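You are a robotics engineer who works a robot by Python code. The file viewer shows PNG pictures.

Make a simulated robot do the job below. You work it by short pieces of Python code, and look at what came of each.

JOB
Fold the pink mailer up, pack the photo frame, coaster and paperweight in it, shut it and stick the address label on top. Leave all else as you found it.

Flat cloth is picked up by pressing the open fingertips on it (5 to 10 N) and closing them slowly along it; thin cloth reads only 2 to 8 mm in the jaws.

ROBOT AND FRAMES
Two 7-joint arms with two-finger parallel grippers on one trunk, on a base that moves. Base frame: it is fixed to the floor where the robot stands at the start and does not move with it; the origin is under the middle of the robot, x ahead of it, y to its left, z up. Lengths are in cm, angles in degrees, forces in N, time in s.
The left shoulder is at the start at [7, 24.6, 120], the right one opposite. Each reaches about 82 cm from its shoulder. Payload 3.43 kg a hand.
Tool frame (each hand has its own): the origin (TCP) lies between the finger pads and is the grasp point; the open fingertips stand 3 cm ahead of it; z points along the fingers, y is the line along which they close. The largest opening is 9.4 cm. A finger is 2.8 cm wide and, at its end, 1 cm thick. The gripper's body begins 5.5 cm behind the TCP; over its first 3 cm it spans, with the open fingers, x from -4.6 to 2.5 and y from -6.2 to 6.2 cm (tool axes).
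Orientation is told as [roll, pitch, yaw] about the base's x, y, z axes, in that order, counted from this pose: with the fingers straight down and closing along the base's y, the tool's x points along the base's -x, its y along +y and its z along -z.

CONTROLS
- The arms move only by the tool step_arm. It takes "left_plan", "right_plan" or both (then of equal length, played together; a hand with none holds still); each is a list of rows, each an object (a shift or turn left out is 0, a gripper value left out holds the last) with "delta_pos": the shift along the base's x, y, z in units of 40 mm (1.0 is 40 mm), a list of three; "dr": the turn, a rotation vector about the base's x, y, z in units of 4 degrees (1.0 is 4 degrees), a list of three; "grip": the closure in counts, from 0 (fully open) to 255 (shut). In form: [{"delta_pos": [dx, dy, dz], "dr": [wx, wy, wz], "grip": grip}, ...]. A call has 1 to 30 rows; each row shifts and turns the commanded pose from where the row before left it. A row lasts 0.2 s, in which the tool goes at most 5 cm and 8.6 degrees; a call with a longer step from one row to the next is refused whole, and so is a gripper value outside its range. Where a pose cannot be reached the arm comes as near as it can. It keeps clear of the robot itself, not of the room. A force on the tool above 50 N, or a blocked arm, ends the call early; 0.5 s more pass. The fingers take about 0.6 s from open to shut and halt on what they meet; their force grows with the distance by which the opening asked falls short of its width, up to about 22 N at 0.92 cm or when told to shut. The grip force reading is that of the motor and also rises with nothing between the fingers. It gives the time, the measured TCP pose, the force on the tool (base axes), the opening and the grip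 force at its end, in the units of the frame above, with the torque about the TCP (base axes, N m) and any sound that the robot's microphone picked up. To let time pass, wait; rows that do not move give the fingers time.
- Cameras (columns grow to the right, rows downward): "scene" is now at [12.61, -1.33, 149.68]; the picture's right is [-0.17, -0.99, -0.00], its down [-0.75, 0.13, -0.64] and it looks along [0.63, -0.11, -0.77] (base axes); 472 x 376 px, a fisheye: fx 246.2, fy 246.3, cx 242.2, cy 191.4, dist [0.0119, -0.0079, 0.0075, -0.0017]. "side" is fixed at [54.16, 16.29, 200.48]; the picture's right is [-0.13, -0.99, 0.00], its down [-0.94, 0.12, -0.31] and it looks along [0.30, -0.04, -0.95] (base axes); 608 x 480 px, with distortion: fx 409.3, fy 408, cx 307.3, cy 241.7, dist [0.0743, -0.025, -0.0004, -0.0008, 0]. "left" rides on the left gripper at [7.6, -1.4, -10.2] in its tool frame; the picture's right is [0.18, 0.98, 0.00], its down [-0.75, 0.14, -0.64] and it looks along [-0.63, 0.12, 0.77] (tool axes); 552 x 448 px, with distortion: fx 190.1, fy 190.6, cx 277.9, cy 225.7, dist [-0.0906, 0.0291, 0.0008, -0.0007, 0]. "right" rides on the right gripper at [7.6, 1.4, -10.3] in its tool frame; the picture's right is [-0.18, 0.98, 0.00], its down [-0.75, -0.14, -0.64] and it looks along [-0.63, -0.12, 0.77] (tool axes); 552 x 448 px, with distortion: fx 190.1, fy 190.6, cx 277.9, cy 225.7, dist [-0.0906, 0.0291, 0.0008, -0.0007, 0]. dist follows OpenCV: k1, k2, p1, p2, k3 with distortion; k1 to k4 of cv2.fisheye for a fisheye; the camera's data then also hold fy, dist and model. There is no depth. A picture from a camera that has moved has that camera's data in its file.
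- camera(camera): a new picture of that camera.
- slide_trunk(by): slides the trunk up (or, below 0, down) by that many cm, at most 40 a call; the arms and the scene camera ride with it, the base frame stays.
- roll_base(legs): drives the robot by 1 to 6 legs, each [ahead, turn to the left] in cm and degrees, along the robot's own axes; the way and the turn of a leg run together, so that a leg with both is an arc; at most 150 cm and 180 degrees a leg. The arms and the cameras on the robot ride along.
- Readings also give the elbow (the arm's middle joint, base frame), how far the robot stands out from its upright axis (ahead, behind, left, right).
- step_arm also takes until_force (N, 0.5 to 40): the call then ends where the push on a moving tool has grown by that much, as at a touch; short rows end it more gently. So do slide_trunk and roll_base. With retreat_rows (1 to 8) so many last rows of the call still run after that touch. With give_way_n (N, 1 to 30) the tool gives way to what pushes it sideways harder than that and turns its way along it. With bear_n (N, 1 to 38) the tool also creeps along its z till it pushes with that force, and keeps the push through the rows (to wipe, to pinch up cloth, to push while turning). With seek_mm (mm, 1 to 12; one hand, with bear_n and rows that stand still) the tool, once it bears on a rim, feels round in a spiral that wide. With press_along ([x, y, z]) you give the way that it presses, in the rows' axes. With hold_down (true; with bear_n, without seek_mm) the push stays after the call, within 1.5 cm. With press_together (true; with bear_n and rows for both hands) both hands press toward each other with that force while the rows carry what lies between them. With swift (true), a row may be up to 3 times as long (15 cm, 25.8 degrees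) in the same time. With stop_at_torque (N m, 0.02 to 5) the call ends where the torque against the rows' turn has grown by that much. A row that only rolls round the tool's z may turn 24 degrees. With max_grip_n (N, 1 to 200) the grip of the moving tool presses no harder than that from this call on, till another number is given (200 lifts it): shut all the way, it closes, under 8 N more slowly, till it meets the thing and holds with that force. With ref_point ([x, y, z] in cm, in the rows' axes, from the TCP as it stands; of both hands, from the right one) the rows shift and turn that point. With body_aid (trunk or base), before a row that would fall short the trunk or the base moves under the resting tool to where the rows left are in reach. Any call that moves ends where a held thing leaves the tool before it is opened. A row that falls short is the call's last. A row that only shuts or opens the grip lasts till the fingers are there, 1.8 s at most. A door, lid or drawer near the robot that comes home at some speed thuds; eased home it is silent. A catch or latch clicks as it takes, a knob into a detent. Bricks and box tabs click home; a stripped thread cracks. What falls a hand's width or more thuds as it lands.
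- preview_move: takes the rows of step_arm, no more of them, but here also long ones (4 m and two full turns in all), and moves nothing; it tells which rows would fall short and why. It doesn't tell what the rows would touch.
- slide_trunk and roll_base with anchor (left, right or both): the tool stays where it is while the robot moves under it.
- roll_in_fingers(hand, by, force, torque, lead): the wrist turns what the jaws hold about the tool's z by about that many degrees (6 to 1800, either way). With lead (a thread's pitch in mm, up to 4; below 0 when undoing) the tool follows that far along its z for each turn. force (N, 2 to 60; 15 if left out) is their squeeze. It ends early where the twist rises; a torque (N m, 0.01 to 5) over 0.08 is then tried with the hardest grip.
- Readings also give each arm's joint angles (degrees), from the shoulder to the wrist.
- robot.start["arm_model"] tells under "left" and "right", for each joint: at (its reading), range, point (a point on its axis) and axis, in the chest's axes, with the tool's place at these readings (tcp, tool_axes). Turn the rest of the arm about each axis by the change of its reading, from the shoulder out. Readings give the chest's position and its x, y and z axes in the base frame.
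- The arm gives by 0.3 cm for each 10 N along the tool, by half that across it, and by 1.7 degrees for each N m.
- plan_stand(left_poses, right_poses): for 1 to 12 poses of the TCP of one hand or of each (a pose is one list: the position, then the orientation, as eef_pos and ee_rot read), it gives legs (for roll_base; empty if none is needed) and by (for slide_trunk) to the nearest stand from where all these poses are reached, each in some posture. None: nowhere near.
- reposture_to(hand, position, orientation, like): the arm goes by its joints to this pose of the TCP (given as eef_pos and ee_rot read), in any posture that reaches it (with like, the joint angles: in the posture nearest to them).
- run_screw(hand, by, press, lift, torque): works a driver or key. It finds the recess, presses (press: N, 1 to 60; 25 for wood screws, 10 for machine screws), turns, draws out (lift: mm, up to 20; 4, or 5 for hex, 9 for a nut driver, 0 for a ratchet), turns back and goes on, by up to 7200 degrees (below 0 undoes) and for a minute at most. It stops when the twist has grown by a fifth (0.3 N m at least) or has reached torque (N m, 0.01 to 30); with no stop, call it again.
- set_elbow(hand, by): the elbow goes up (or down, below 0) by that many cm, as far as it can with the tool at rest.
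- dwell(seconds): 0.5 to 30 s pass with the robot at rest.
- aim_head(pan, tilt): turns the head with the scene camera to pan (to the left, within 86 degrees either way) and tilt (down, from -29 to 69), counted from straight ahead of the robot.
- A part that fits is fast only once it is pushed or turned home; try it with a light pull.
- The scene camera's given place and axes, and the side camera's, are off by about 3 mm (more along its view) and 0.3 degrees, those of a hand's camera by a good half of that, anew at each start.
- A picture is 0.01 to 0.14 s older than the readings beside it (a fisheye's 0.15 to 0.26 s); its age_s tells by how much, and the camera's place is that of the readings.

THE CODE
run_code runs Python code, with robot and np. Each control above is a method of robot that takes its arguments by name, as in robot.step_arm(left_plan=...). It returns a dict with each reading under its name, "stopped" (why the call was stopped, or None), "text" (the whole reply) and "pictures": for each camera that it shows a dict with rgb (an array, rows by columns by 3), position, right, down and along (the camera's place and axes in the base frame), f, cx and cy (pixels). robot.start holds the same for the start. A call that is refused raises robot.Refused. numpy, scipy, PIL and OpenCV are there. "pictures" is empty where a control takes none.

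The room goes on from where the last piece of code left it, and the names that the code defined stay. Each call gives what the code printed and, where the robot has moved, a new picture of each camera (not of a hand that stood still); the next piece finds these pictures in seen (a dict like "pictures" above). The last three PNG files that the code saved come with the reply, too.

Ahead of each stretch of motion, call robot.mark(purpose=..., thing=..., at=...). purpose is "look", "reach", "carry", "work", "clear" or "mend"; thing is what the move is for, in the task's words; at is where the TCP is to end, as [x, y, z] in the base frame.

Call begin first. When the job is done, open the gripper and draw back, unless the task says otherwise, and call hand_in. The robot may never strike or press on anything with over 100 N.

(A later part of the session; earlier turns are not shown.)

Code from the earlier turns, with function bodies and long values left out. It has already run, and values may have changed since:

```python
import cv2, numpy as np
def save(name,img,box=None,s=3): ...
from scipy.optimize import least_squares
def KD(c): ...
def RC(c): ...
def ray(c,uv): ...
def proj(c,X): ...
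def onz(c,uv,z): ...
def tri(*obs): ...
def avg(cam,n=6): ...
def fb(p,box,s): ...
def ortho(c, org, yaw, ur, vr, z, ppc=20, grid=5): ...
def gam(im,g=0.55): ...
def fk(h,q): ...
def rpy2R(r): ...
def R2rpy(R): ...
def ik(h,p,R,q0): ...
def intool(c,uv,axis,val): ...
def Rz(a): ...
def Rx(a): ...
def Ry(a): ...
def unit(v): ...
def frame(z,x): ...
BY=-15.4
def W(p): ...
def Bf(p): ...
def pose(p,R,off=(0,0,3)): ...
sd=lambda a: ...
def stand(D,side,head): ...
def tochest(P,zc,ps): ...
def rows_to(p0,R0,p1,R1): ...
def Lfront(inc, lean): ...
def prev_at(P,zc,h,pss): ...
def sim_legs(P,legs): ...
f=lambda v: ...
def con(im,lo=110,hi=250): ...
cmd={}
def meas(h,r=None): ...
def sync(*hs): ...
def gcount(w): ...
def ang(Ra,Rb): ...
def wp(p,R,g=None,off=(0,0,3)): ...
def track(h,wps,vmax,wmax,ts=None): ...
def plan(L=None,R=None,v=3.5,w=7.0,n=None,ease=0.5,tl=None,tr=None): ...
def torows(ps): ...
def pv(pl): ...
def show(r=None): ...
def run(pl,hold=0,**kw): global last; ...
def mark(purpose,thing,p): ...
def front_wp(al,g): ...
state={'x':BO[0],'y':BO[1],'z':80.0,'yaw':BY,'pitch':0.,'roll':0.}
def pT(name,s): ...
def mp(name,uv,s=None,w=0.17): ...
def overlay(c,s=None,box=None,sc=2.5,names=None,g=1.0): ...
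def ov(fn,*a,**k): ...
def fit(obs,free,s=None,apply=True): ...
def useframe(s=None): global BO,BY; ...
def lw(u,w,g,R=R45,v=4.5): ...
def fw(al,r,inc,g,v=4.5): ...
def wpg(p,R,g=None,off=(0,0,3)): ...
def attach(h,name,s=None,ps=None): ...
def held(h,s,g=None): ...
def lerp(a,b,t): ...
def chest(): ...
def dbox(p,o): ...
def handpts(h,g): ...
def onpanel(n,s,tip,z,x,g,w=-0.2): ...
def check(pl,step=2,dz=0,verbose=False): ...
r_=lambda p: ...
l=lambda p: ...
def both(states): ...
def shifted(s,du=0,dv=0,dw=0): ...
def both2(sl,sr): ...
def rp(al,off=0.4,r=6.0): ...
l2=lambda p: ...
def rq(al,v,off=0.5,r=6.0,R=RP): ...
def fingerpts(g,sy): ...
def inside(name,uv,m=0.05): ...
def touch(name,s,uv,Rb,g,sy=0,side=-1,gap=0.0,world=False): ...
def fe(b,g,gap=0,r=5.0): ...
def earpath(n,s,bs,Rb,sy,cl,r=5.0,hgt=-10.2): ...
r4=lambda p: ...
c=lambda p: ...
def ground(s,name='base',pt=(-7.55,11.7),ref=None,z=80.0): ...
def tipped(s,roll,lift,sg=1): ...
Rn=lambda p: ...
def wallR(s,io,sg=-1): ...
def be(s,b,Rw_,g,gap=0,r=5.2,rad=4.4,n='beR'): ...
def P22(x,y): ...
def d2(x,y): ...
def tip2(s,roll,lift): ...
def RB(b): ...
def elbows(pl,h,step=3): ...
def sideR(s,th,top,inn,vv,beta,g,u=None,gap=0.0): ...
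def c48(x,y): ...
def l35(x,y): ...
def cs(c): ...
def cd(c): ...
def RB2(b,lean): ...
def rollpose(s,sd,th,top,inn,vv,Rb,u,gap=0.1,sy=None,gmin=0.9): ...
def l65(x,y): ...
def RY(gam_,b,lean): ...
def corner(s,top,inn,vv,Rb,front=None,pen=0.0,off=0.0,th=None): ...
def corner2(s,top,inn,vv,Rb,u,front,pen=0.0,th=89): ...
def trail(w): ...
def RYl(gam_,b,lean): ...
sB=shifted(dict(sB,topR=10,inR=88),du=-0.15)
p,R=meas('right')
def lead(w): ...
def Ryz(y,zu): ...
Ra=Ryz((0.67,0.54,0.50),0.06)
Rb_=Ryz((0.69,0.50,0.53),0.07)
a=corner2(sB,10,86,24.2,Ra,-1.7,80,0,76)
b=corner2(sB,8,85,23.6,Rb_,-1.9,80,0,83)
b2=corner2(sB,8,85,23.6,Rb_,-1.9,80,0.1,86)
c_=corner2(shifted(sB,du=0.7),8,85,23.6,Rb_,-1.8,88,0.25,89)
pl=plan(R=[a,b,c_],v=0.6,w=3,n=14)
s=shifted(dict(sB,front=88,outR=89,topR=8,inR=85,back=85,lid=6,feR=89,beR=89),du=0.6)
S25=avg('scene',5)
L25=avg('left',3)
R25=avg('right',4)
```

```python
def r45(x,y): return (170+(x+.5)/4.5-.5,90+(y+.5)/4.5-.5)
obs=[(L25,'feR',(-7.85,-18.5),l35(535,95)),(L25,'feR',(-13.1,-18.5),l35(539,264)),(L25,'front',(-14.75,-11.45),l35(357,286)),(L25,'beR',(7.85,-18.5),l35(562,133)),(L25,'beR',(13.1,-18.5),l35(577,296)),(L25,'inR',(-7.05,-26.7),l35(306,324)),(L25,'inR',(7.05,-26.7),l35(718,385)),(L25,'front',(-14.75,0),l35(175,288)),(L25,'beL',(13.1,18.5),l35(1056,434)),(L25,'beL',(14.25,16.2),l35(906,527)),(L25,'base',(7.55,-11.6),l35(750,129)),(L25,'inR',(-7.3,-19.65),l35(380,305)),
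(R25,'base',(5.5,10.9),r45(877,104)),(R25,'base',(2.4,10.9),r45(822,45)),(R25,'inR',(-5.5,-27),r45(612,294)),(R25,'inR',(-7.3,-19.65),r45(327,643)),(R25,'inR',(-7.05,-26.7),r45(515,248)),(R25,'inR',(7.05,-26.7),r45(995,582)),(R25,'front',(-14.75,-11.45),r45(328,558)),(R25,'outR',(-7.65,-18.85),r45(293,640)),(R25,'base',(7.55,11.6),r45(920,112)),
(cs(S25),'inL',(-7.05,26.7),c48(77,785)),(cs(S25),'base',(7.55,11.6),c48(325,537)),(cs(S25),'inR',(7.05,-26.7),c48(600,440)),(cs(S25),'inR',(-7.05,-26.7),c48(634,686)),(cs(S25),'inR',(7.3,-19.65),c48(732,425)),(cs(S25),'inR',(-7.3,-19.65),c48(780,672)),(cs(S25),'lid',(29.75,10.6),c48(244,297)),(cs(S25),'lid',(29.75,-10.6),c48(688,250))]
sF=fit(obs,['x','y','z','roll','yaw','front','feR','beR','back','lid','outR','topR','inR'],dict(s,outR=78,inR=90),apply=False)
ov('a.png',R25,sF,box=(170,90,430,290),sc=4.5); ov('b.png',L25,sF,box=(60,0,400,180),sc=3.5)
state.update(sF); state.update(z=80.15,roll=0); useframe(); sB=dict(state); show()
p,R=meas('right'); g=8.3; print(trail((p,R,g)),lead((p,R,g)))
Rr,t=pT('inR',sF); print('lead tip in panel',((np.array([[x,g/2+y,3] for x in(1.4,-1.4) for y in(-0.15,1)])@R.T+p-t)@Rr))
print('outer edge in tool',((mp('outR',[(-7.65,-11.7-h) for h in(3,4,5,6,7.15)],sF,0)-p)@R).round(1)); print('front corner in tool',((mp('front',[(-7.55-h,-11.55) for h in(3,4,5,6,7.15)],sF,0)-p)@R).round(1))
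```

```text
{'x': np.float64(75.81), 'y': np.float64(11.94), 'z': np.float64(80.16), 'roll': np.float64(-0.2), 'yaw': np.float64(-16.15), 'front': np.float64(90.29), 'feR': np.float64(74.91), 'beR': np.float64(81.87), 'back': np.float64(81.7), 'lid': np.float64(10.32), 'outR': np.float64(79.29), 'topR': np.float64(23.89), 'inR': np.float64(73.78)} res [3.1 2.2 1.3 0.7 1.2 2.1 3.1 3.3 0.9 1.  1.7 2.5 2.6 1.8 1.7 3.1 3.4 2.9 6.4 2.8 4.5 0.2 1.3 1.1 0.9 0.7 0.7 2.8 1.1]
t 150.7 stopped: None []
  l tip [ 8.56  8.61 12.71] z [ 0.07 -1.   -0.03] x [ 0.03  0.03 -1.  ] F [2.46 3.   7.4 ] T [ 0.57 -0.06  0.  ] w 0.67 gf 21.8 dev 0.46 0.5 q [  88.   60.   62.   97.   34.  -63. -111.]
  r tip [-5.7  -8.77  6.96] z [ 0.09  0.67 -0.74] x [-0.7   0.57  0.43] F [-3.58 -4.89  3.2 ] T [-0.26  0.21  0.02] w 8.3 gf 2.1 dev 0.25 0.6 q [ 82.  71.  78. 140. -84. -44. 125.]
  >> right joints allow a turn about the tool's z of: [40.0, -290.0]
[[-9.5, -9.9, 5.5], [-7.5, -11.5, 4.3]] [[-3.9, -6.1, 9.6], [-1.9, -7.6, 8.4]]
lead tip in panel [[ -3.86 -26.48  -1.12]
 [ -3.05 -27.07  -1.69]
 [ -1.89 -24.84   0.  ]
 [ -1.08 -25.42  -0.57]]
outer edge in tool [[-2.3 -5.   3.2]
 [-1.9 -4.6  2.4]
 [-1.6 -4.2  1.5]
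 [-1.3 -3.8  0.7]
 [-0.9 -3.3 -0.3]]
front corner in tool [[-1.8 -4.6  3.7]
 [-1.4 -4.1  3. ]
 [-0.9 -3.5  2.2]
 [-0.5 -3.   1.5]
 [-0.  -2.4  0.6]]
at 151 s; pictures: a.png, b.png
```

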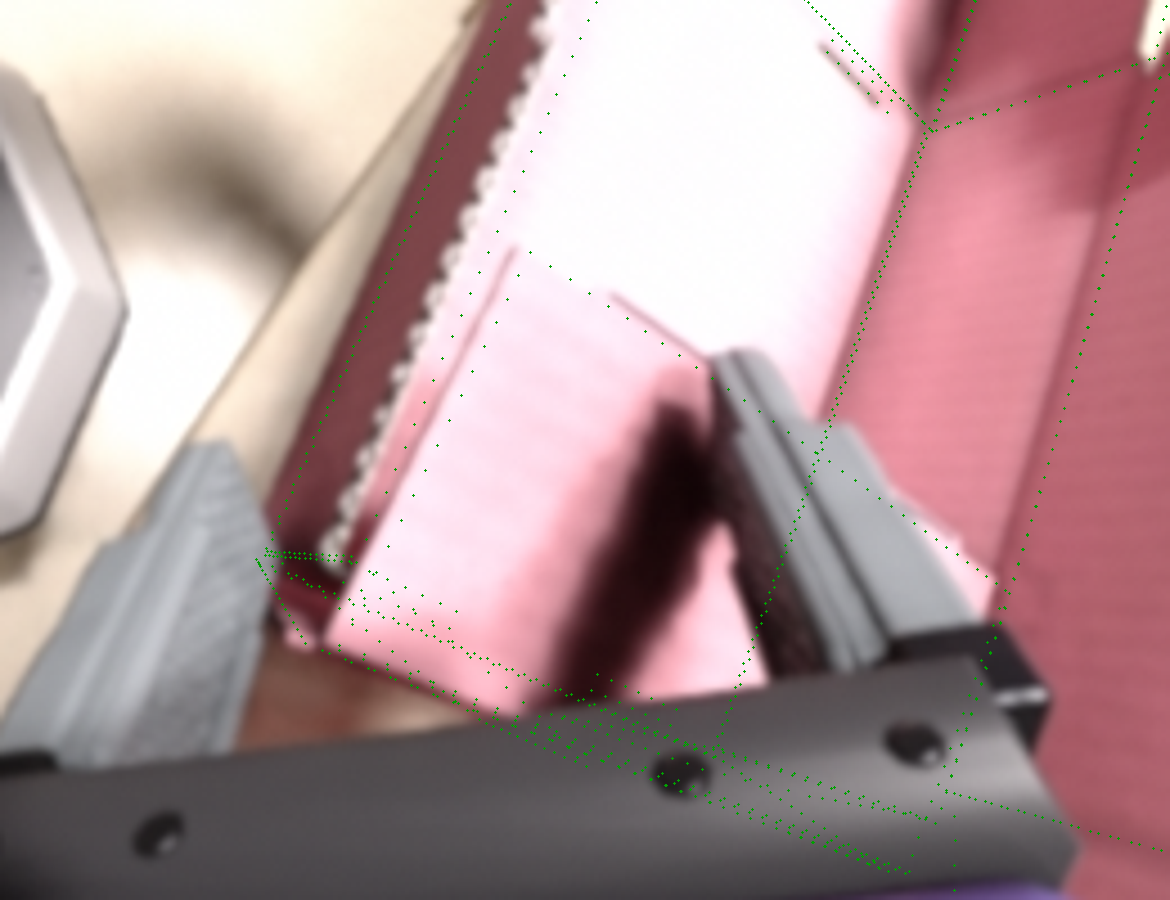

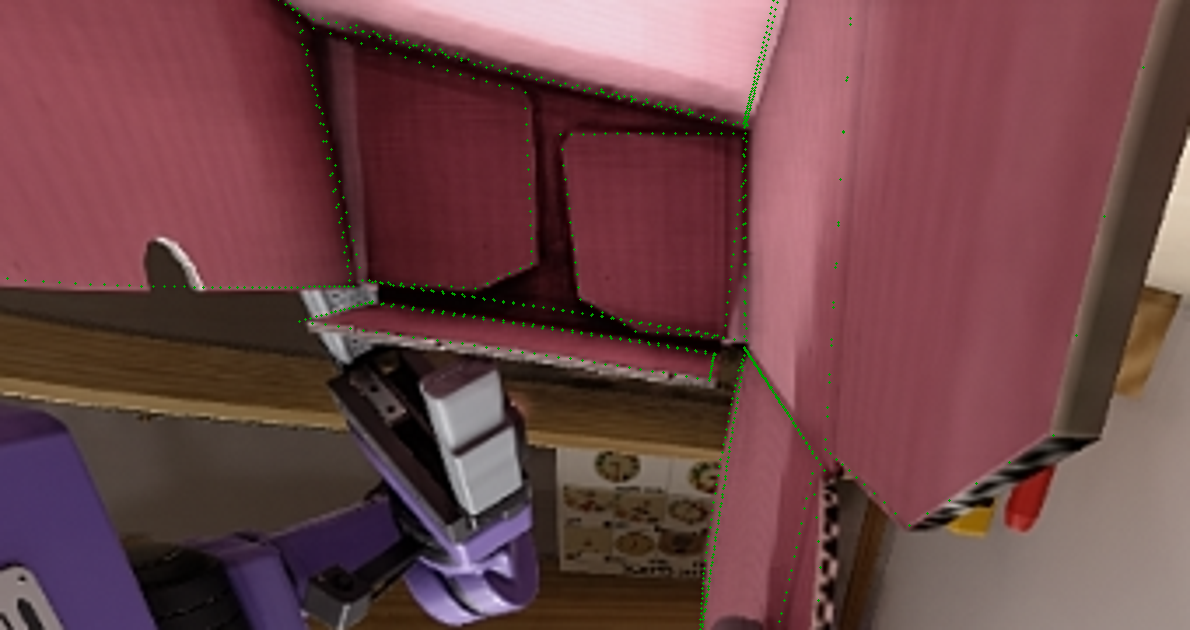

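```python
def Rgbl(ga,be_,la):
    ga,be_,la=np.radians([ga,be_,la]); y=np.array([np.sin(ga)*np.cos(be_),np.cos(ga)*np.cos(be_),np.sin(be_)]); x0=np.array([-np.cos(ga),np.sin(ga),0]); z0=np.cross(x0,y)
    x=x0*np.cos(la)+z0*np.sin(la); return np.c_[x,y,np.cross(x,y)]
p,R=meas('right'); Rb=Rz(BY).T@R; print(Rb.T.round(2)); print(Rgbl(56,32,-30).T.round(2))
def pivot(s,Rb,th,vv,Pt=(-0.85,-0.3),top_of=lambda ps:float(np.interp(ps,[95,153,180],[10,54,70])),pen=0.0):
    Rw_=Rz(BY)@Rb; s=dict(s,outR=th); C=mp('outR',(-7.65,-18.85),s,0)[0]
    def pose(g): return C-Rw_@np.array([Pt[0],-g/2+0.15-pen,Pt[1]])
    def f(x):
        g,ps=x; s2=dict(s,topR=top_of(ps),inR=ps-top_of(ps)); Ri,t=pT('inR',s2); P=fingerpts(g,1); P=P[P[:,2]>2.99]; Q=(P@Rw_.T+pose(g)-t)@Ri; i=Q[:,2].argmax(); return [Q[i,2]+0.05,Q[i,1]+vv],Q[i]
    r=least_squares(lambda x:f(x)[0],[7,115]); g,ps=r.x; p=pose(g)
    F=(mp('front',[(-7.55-h,-11.55) for h in np.linspace(2,7.2,40)],s,0)-p)@Rw_; m=(F[:,2]<3)&(np.abs(F[:,0])<1.5); d=F[m,1]+g/2-0.15
    w=(p,Rw_,float(g)); print('th',th,'g %.1f psi %.0f'%(g,ps),'lead u %.1f'%f(r.x)[1][0],'front gap %.2f'%(d.min() if m.any() else 9),'tip',Bf(p+3*Rw_[:,2]),trail(w)); return w
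sC=dict(sB,front=90,back=89,lid=3)
C1=[pivot(sC,Rgbl(54,24,-28),80,24.6),pivot(sC,Rgbl(51,16,-25),82.5,24.4),pivot(sC,Rgbl(48,8,-21),86,24.4),pivot(sC,Rgbl(45,1,-18),89.5,24.4)]
pl=plan(R=C1,v=0.6,w=3); check(pl); pv(pl)
Rl,tl=pT('lid',sC); H=handpts('right',6)
for w in C1: X=(H[:,:3]@w[1].T+w[0]-tl)@Rl; print('lid clearance',(X[:,2]-H[:,3]).min().round(1), ((w[0]-19*w[1][:,2]-tl)@Rl).round(1))
```

```text
[[-0.7   0.57  0.43]
 [ 0.71  0.48  0.52]
 [ 0.09  0.67 -0.74]]
[[-0.7   0.57  0.42]
 [ 0.7   0.47  0.53]
 [ 0.1   0.67 -0.73]]
th 80 g 6.8 psi 114 lead u -2.4 front gap -0.37 tip [-5.76 -8.81  6.3 ] [[-9.1, -9.7, 5.6], [-7.2, -11.4, 4.4]]
th 82.5 g 5.9 psi 128 lead u -3.4 front gap -0.13 tip [-6.37 -8.9   5.56] [[-9.4, -9.7, 5.4], [-7.5, -11.5, 4.2]]
th 86 g 5.3 psi 138 lead u -4.1 front gap 0.06 tip [-6.85 -8.91  4.97] [[-9.6, -9.6, 5.1], [-7.8, -11.5, 4.1]]
th 89.5 g 4.8 psi 145 lead u -4.8 front gap 0.18 tip [-7.32 -8.94  4.55] [[-9.9, -9.6, 4.9], [-8.0, -11.5, 4.1]]
right ikerr 0.0 q [ 95.  45.  73. 126. -58. -78. 144.] q4 126.0 140.0 {'table': 3.4}
preview(12 rows): every row is in reach
lid clearance 7.9 [ 31.8 -21.8  13.3]
lid clearance 7.4 [ 32.5 -19.6  11.9]
lid clearance 7.0 [ 33.  -16.7  10.8]
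lid clearance 6.6 [ 33.1 -14.    9.9]
at 151 s; pictures: scene, side
```

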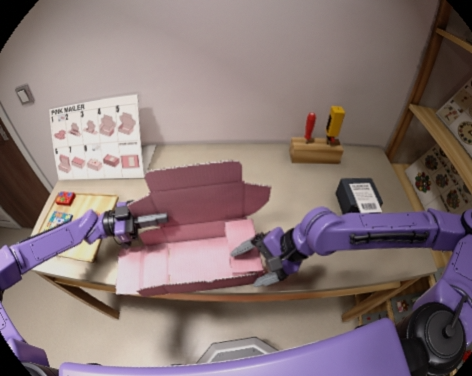

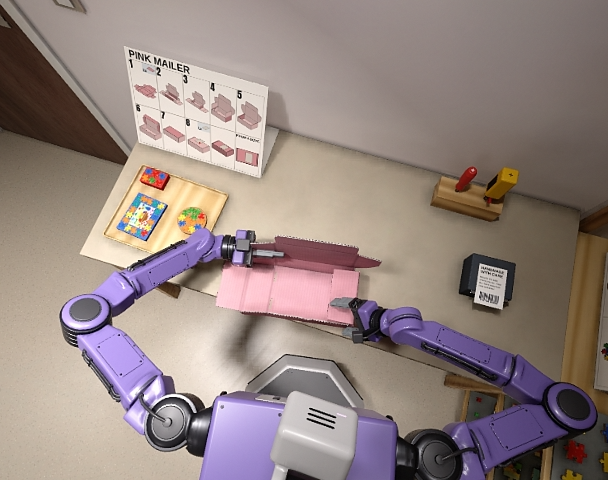

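```python
pL,RL=cmd['left']; p2=pL+Rz(BY)@np.array([-1.2,0,0.12])
C1=[pivot(sC,Rgbl(54,24,-28),79,24.6,pen=0.0),pivot(sC,Rgbl(51,16,-25),82.5,24.4,pen=0.1),pivot(sC,Rgbl(49,10,-22),85.5,24.4,pen=0.2)]
pl=plan(L=[(p2,RL,None)]*2,R=[(*cmd['right'],None)]+C1,tl=[0.36,1],tr=[0.28,0.55,0.8,1],n=17,v=1,w=3)
mark('work','roll the right inner wall down into the mailer',pl['right'][-1][0])
run(pl,hold=2)
s=dict(sC,outR=85.5,topR=40,inR=96,feR=85,beR=85)
S26=avg('scene',5); L26=avg('left',3); R26=avg('right',4)
ov('a.png',R26,s,box=(170,90,430,290),sc=4.5); ov('b.png',L26,s,box=(60,0,400,180),sc=3.5); ov('c.png',cs(S26),s,box=(100,130,350,300),sc=4.8)
```

```text
th 79 g 6.8 psi 115 lead u -2.4 front gap -0.30 tip [-5.76 -8.94  6.27] [[-9.1, -9.8, 5.5], [-7.2, -11.5, 4.3]]
th 82.5 g 5.8 psi 128 lead u -3.4 front gap -0.23 tip [-6.33 -8.87  5.57] [[-9.3, -9.6, 5.4], [-7.4, -11.4, 4.2]]
th 85.5 g 5.3 psi 135 lead u -3.9 front gap -0.22 tip [-6.62 -8.77  5.13] [[-9.4, -9.5, 5.2], [-7.5, -11.3, 4.2]]
t 154.6 stopped: None []
  l tip [ 7.2   8.61 12.71] z [ 0.07 -1.   -0.03] x [ 0.03  0.04 -1.  ] F [ 2.39 -0.35  5.9 ] T [-0.07 -0.23  0.03] w 0.67 gf 22.3 dev 0.41 0.7 q [  88.   62.   61.  100.   32.  -62. -112.]
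  r tip [-5.87 -8.44  6.26] z [-0.08  0.41 -0.91] x [-0.66  0.66  0.36] F [ 6.55 -0.71 25.6 ] T [ 0.51 -0.89 -0.33] w 5.7 gf 10.9 dev 1.31 2.6 q [ 90.  55.  78. 132. -67. -69. 141.]
  >> left joints allow a turn about the tool's z of: [70.0, -300.0]
  >> right joints allow a turn about the tool's z of: [150.0, -320.0]
at 155 s; pictures: scene, right, left, side, a.png, b.png, c.png
```

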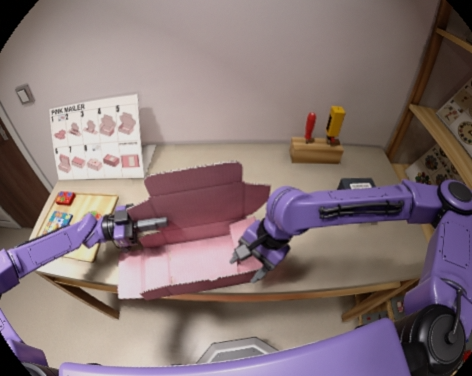

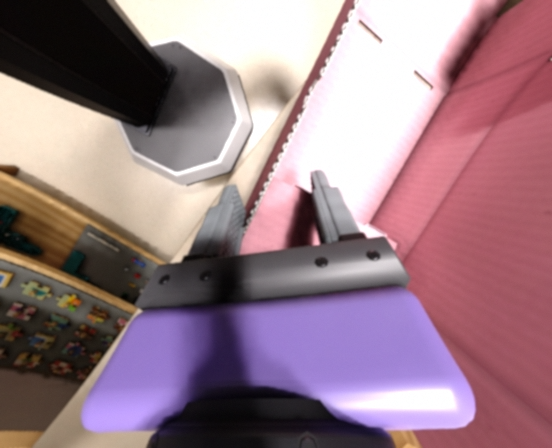

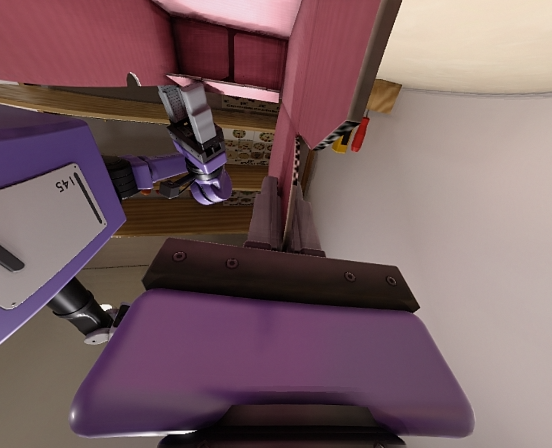

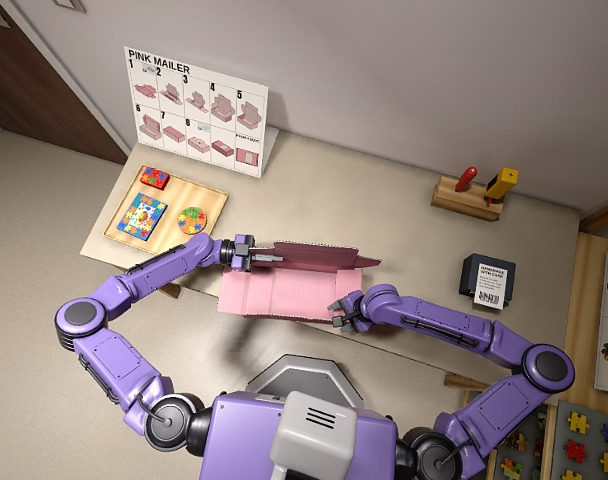

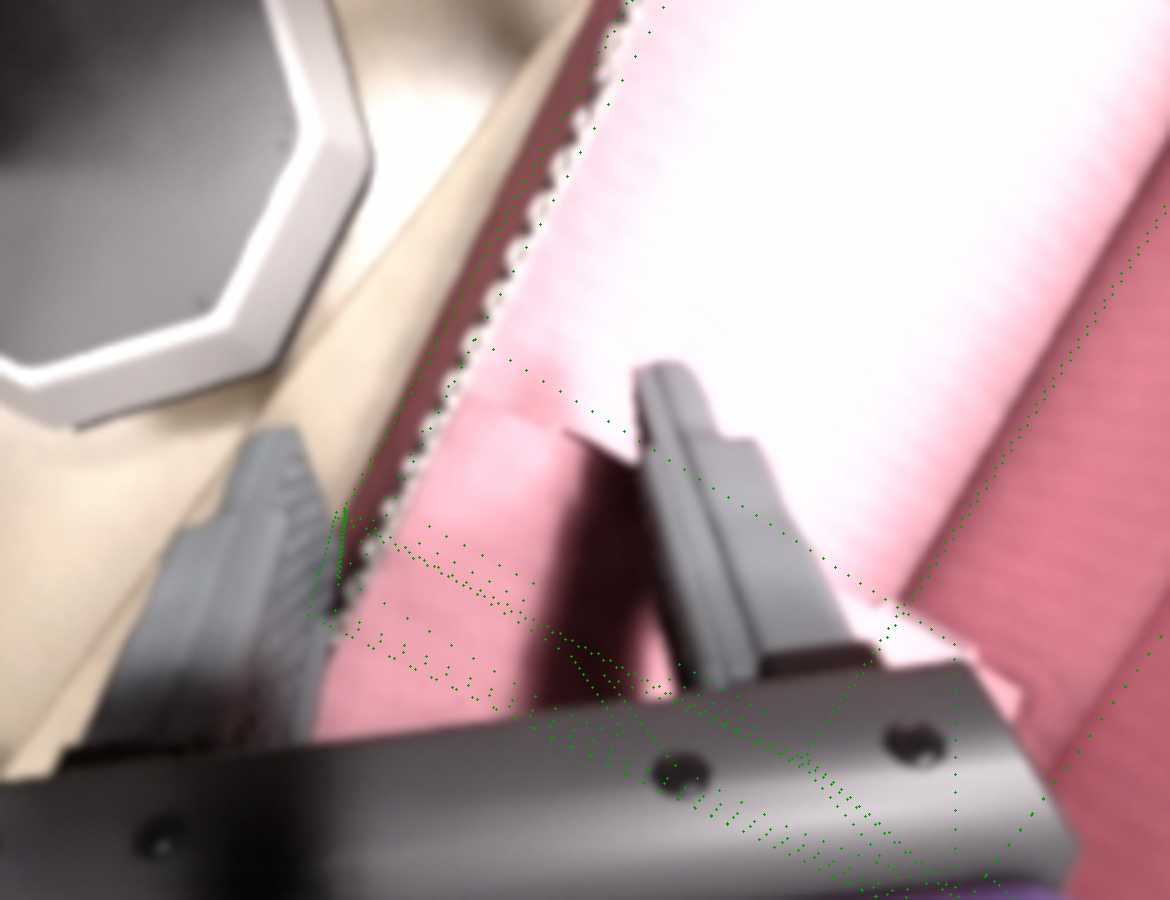

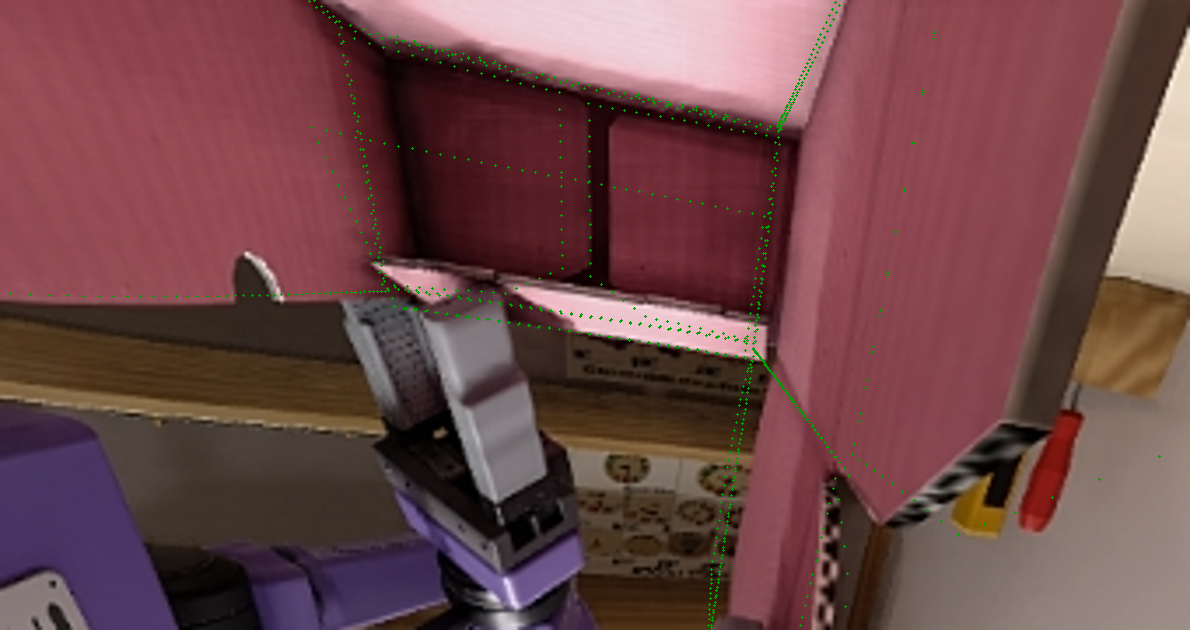

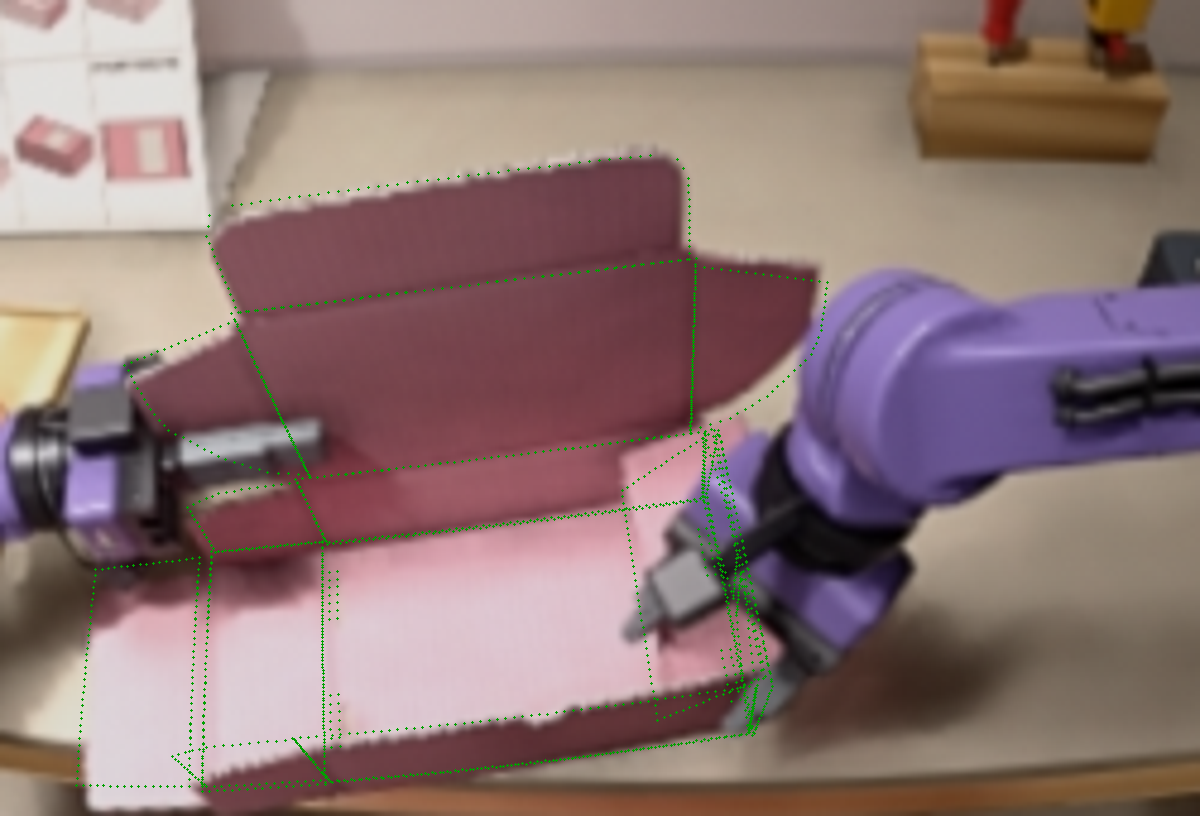

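```python
obs=[(L26,'feR',(-7.85,-18.5),l35(589,103)),(L26,'feR',(-13.1,-18.5),l35(589,267)),(L26,'beR',(7.85,-18.5),l35(610,113)),(L26,'inR',(-7.05,-26.7),l35(372,262)),(L26,'inR',(7.05,-26.7),l35(768,320)),(L26,'inR',(7.3,-19.65),l35(765,358)),(L26,'front',(-14.75,0),l35(259,299)),(L26,'beL',(13.1,18.5),l35(1006,422)),(L26,'beL',(14.25,16.2),l35(882,524)),(L26,'base',(7.55,-11.6),l35(801,138)),(L26,'base',(-7.55,-11.6),l35(385,50)),
(R26,'base',(5.5,10.9),(433,88)),(R26,'base',(2.4,10.9),(415,71)),(R26,'base',(-2.4,10.9),(381,40)),(R26,'base',(-5.5,10.9),(359,20)),(R26,'inR',(-5.5,-27),r45(567,430)),(R26,'inR',(7.05,-26.7),r45(1023,692)),(R26,'inR',(5.5,-27),r45(975,652)),
(cs(S26),'inL',(-7.05,26.7),c48(88,810)),(cs(S26),'base',(7.55,11.6),c48(325,553)),(cs(S26),'inR',(7.05,-26.7),c48(620,455)),(cs(S26),'inR',(7.3,-19.65),c48(745,418)),(cs(S26),'lid',(29.75,10.6),c48(240,320)),(cs(S26),'lid',(29.75,-10.6),c48(688,250)),(cs(S26),'front',(-14.75,0),c48(550,713))]
sF=fit(obs,['x','y','z','roll','yaw','front','feR','beR','back','lid','outR','topR','inR'],dict(s,outR=75,topR=40,inR=80),apply=False)
ov('a.png',R26,sF,box=(170,90,430,290),sc=4.5); ov('b.png',L26,sF,box=(130,0,310,130),sc=6,g=0.8); ov('c.png',cs(S26),sF,box=(200,190,300,300),sc=9)
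state.update(sF); state.update(z=80.15,roll=0); useframe(); sB=dict(state); show()
p,R=meas('right'); g=5.7; print(trail((p,R,g)),lead((p,R,g)))
Rr,t=pT('inR',sF); print('lead tip in panel',((np.array([[x,g/2+y,3] for x in(1.4,-1.4) for y in(-0.15,1)])@R.T+p-t)@Rr))
print('outer edge in tool',((mp('outR',[(-7.65,-11.7-h) for h in(3,4,5,6,7.15)],sF,0)-p)@R).round(1)); print('front corner in tool',((mp('front',[(-7.55-h,-11.55) for h in(3,4,5,6,7.15)],sF,0)-p)@R).round(1))
for n,v in (('outR',-18.85),('topR',-19.65),('inR',-26.7)): print(n,Bf(mp(n,(0,v),sF,0.09)).round(2))
```

```text
{'x': np.float64(75.58), 'y': np.float64(11.4), 'z': np.float64(80.2), 'roll': np.float64(-0.08), 'yaw': np.float64(-11.89), 'front': np.float64(92.73), 'feR': np.float64(70.07), 'beR': np.float64(114.29), 'back': np.float64(83.23), 'lid': np.float64(10.68), 'outR': np.float64(75.19), 'topR': np.float64(19.23), 'inR': np.float64(100.82)} res [1.2 0.7 2.3 4.5 2.5 1.  1.7 2.1 2.8 0.8 1.4 2.7 1.8 4.2 3.1 0.7 4.2 5.3 2.  0.6 0.7 1.5 2.  1.6 1.6]
t 154.6 stopped: None []
  l tip [ 7.93  8.63 12.71] z [-0.   -1.   -0.03] x [ 0.03  0.03 -1.  ] F [ 2.36 -0.53  5.9 ] T [-0.09 -0.22  0.03] w 0.67 gf 22.3 dev 0.41 0.7 q [  88.   62.   61.  100.   32.  -62. -112.]
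  r tip [-6.37 -7.4   6.26] z [-0.05  0.41 -0.91] x [-0.61  0.71  0.36] F [ 6.48 -1.19 25.6 ] T [ 0.44 -0.93 -0.33] w 5.7 gf 10.9 dev 1.31 2.6 q [ 90.  55.  78. 132. -67. -69. 141.]
  >> left joints allow a turn about the tool's z of: [70.0, -300.0]
  >> right joints allow a turn about the tool's z of: [150.0, -320.0]
[[-9.4, -8.0, 6.2], [-7.6, -9.9, 5.2]] [[-5.1, -4.9, 7.3], [-3.4, -6.8, 6.3]]
lead tip in panel [[ -5.1  -28.12  -1.53]
 [ -4.2  -28.69  -1.94]
 [ -3.39 -26.48  -0.04]
 [ -2.48 -27.05  -0.46]]
outer edge in tool [[-3.9 -4.6  3.7]
 [-3.8 -4.6  2.8]
 [-3.6 -4.5  1.8]
 [-3.4 -4.4  0.8]
 [-3.3 -4.4 -0.3]]
front corner in tool [[-3.3 -3.9  4. ]
 [-3.  -3.7  3.1]
 [-2.6 -3.4  2.2]
 [-2.3 -3.1  1.3]
 [-1.9 -2.9  0.3]]
outR [[  0.   -13.52   7.22]]
topR [[  0.   -13.46   8.02]]
inR [[-0.   -6.66  6.16]]
at 155 s; pictures: a.png, b.png, c.png
```

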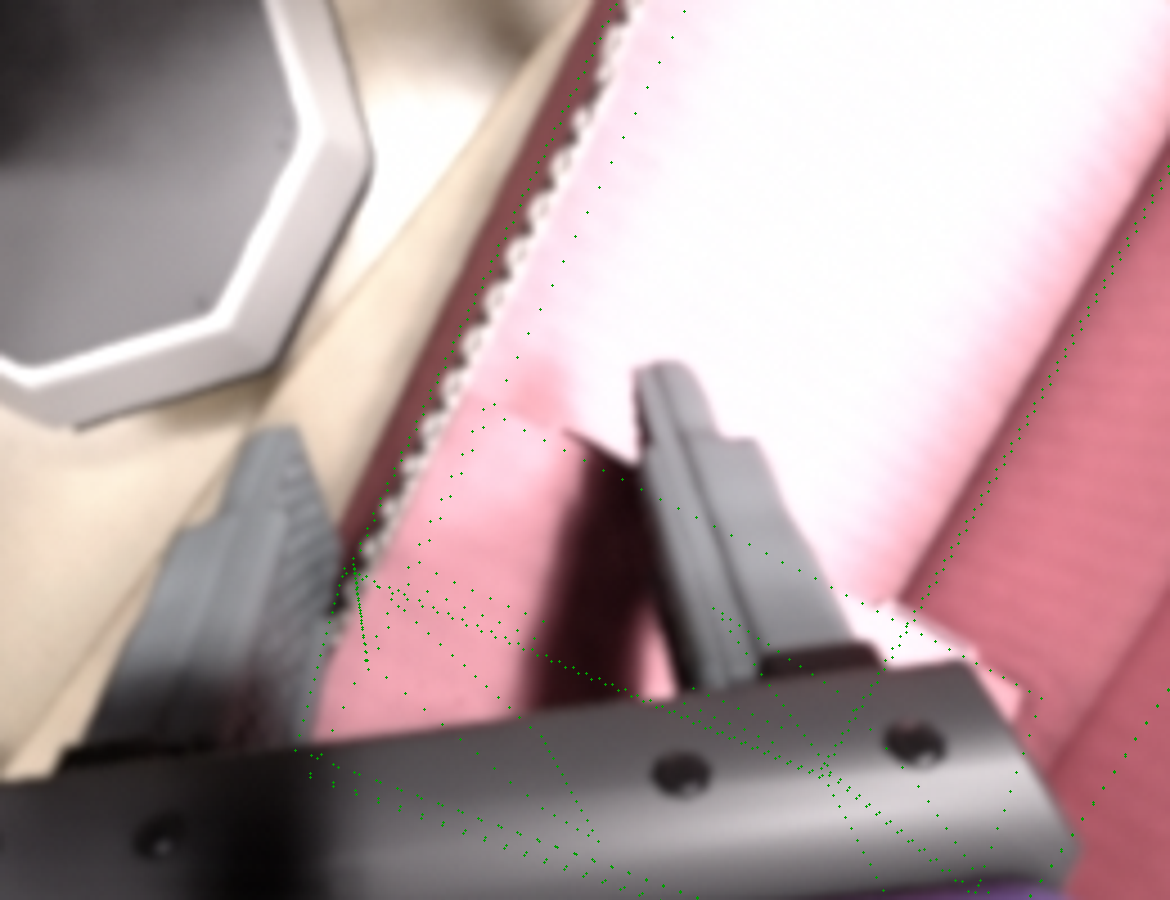

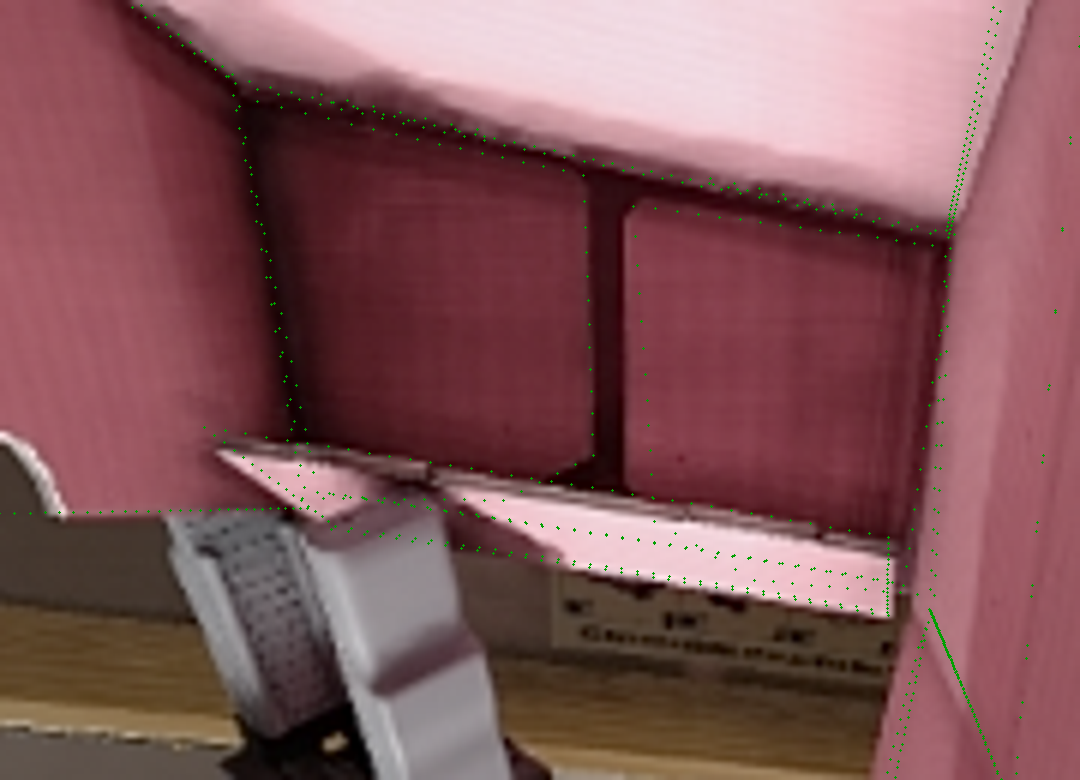

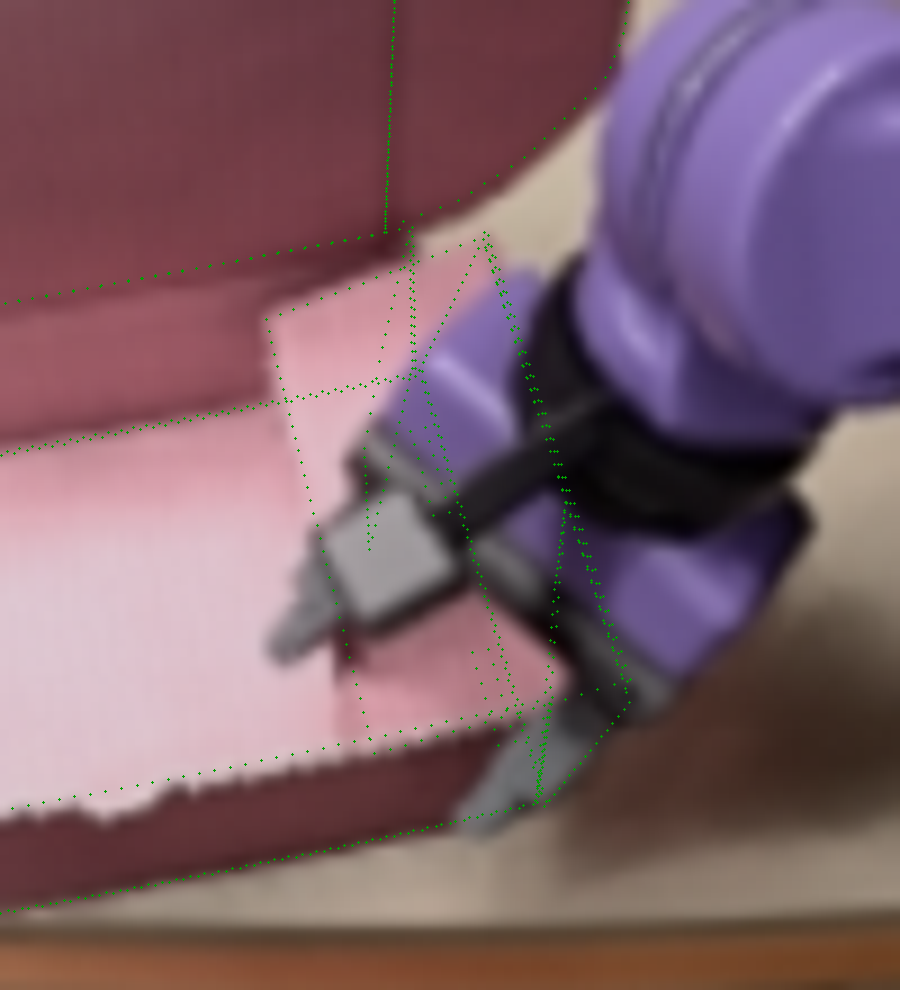

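```python
sF=fit(obs,['x','y','z','yaw','front','back','lid','outR','topR','inR'],dict(sF,feR=86,beR=86,roll=0),apply=False)
state.update(sF); state.update(z=80.15); useframe(); sB=dict(state)
p,R=meas('right'); print(trail((p,R,5.7)),lead((p,R,5.7))); Rb=Rz(BY).T@R; print(Rb.T.round(2),Rgbl(54,12,-22).T.round(2))
def bycorner(c_,Rb,g,x=-1.4):
    Rw_=Rz(BY)@Rb; return (W(c_)-Rw_@np.array([x,g/2-0.15,3]),Rw_,g)
c0=Bf(p+R@np.array([-1.4,2.7,3])); print(c0)
c1=c0+np.array([-0.45,-0.95,0.27])
Sw=[bycorner(c0+np.array([-0.1,-0.2,0.02]),Rb,5.7),bycorner(c1,Rgbl(52,12,-20),6.0),bycorner(c1,Rgbl(44,12,-17),8.2),bycorner(c1,Rgbl(28,12,-13),9.0),bycorner(c1,Rgbl(10,12,-8),8.8),bycorner(c1,Rgbl(2,12,-5),6.9)]
for w in Sw: print(trail(w),lead(w))
print('outer wall',Bf(mp('outR',[(-7.65,-16.7),(-7.65,-18.85)],sF,0)))
pl=plan(R=Sw,v=0.8,w=4,tr=[0.1,0.22,0.45,0.63,0.82,1],n=24); check(pl); pv(pl)
```

```text
{'x': np.float64(75.62), 'y': np.float64(11.38), 'z': np.float64(80.18), 'yaw': np.float64(-11.91), 'front': np.float64(91.57), 'back': np.float64(83.65), 'lid': np.float64(10.16), 'outR': np.float64(76.43), 'topR': np.float64(8.99), 'inR': np.float64(110.11)} res [2.8 0.2 6.6 4.6 2.5 0.8 2.9 2.3 2.5 0.7 1.6 2.8 1.9 4.6 3.5 0.7 4.2 5.4 1.8 0.4 0.7 1.6 1.8 1.6 1.2]
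[[-9.4, -8.0, 6.2], [-7.7, -9.9, 5.2]] [[-5.1, -4.9, 7.3], [-3.4, -6.8, 6.3]]
[[-0.61  0.7   0.36]
 [ 0.79  0.58  0.21]
 [-0.05  0.41 -0.91]] [[-0.61  0.7   0.37]
 [ 0.79  0.57  0.21]
 [-0.06  0.42 -0.91]]
[-3.42 -6.83  6.34]
[[-9.5, -8.2, 6.2], [-7.8, -10.1, 5.2]] [[-5.2, -5.1, 7.4], [-3.5, -7.0, 6.4]]
[[-10.0, -9.3, 6.4], [-8.3, -11.2, 5.4]] [[-5.6, -5.8, 7.6], [-3.9, -7.8, 6.6]]
[[-11.3, -11.6, 5.8], [-9.2, -13.3, 5.0]] [[-5.9, -6.0, 7.4], [-3.9, -7.8, 6.6]]
[[-10.3, -14.1, 5.4], [-7.9, -15.3, 4.8]] [[-6.3, -6.6, 7.2], [-3.9, -7.8, 6.6]]
[[-8.1, -15.6, 5.2], [-5.3, -16.0, 4.8]] [[-6.6, -7.4, 7.0], [-3.9, -7.8, 6.6]]
[[-6.9, -14.2, 5.5], [-4.1, -14.2, 5.2]] [[-6.7, -7.7, 6.9], [-3.9, -7.8, 6.6]]
outer wall [[ -7.65 -12.96   5.11]
 [ -7.65 -13.47   7.2 ]]
right ikerr 0.0 q [ 90.  51.  81. 128. -62. -86.  98.] q4 128.0 134.0 {'table': 4.0}
preview(24 rows): every row is in reach
at 155 s; pictures: scene, side
```

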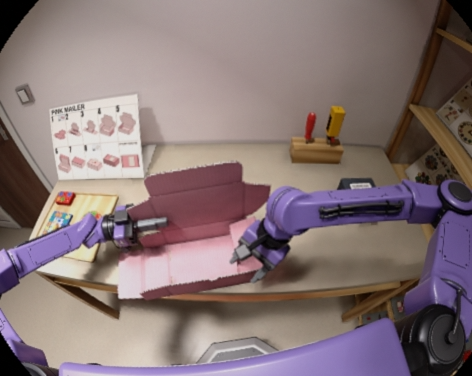

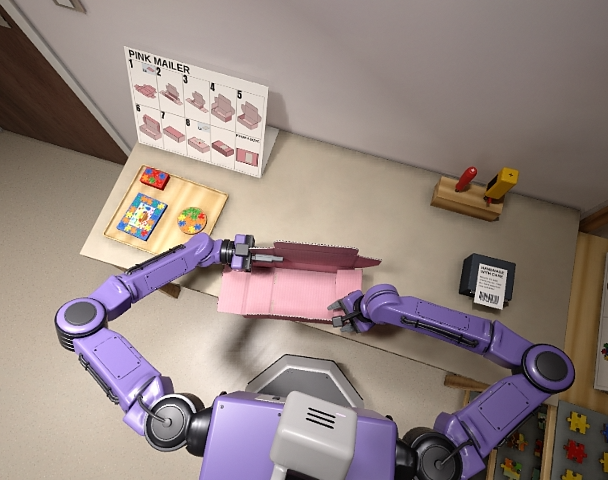

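```python
c1=c0+np.array([-0.45,-0.95,0.1])
Sw=[bycorner(c0+np.array([-0.1,-0.2,-0.12]),Rb,5.7),bycorner(c1,Rgbl(52,12,-20),6.0),bycorner(c1,Rgbl(44,12,-17),8.2),bycorner(c1,Rgbl(28,12,-13),9.0),bycorner(c1,Rgbl(10,12,-8),8.6),bycorner(c1,Rgbl(2,12,-5),6.3)]
pl=plan(R=Sw,v=0.8,w=4,tr=[0.1,0.22,0.45,0.62,0.8,1],n=24)
mark('mend','bring the trailing finger back outside the right wall of the mailer',pl['right'][-1][0])
run(pl,hold=2)
s=dict(sB,front=85)
S27=avg('scene',5); L27=avg('left',3); R27=avg('right',4)
ov('a.png',R27,s,sc=2.2); ov('b.png',L27,s,box=(60,0,400,180),sc=3.5); ov('c.png',cs(S27),s,box=(100,130,350,300),sc=4.8)
```

```text
t 160.5 stopped: None []
  l tip [ 8.13  8.7  12.57] z [ 0.01 -1.   -0.03] x [ 0.03  0.03 -1.  ] F [1.69 3.12 4.8 ] T [ 0.26 -0.12  0.42] w 0.7 gf 22.5 dev 0.27 1.2 q [  88.   63.   61.  101.   32.  -61. -112.]
  r tip [ -5.17 -10.54   5.99] z [-0.07  0.21 -0.98] x [-1.    0.02  0.08] F [-3.55 -4.02  1.  ] T [-0.17  0.02 -0.24] w 6.47 gf 2.5 dev 0.25 0.6 q [ 92.  50.  80. 128. -62. -86.  99.]
  >> right joints allow a turn about the tool's z of: [180.0, -310.0]
at 161 s; pictures: scene, right, left, side, a.png, b.png, c.png
```

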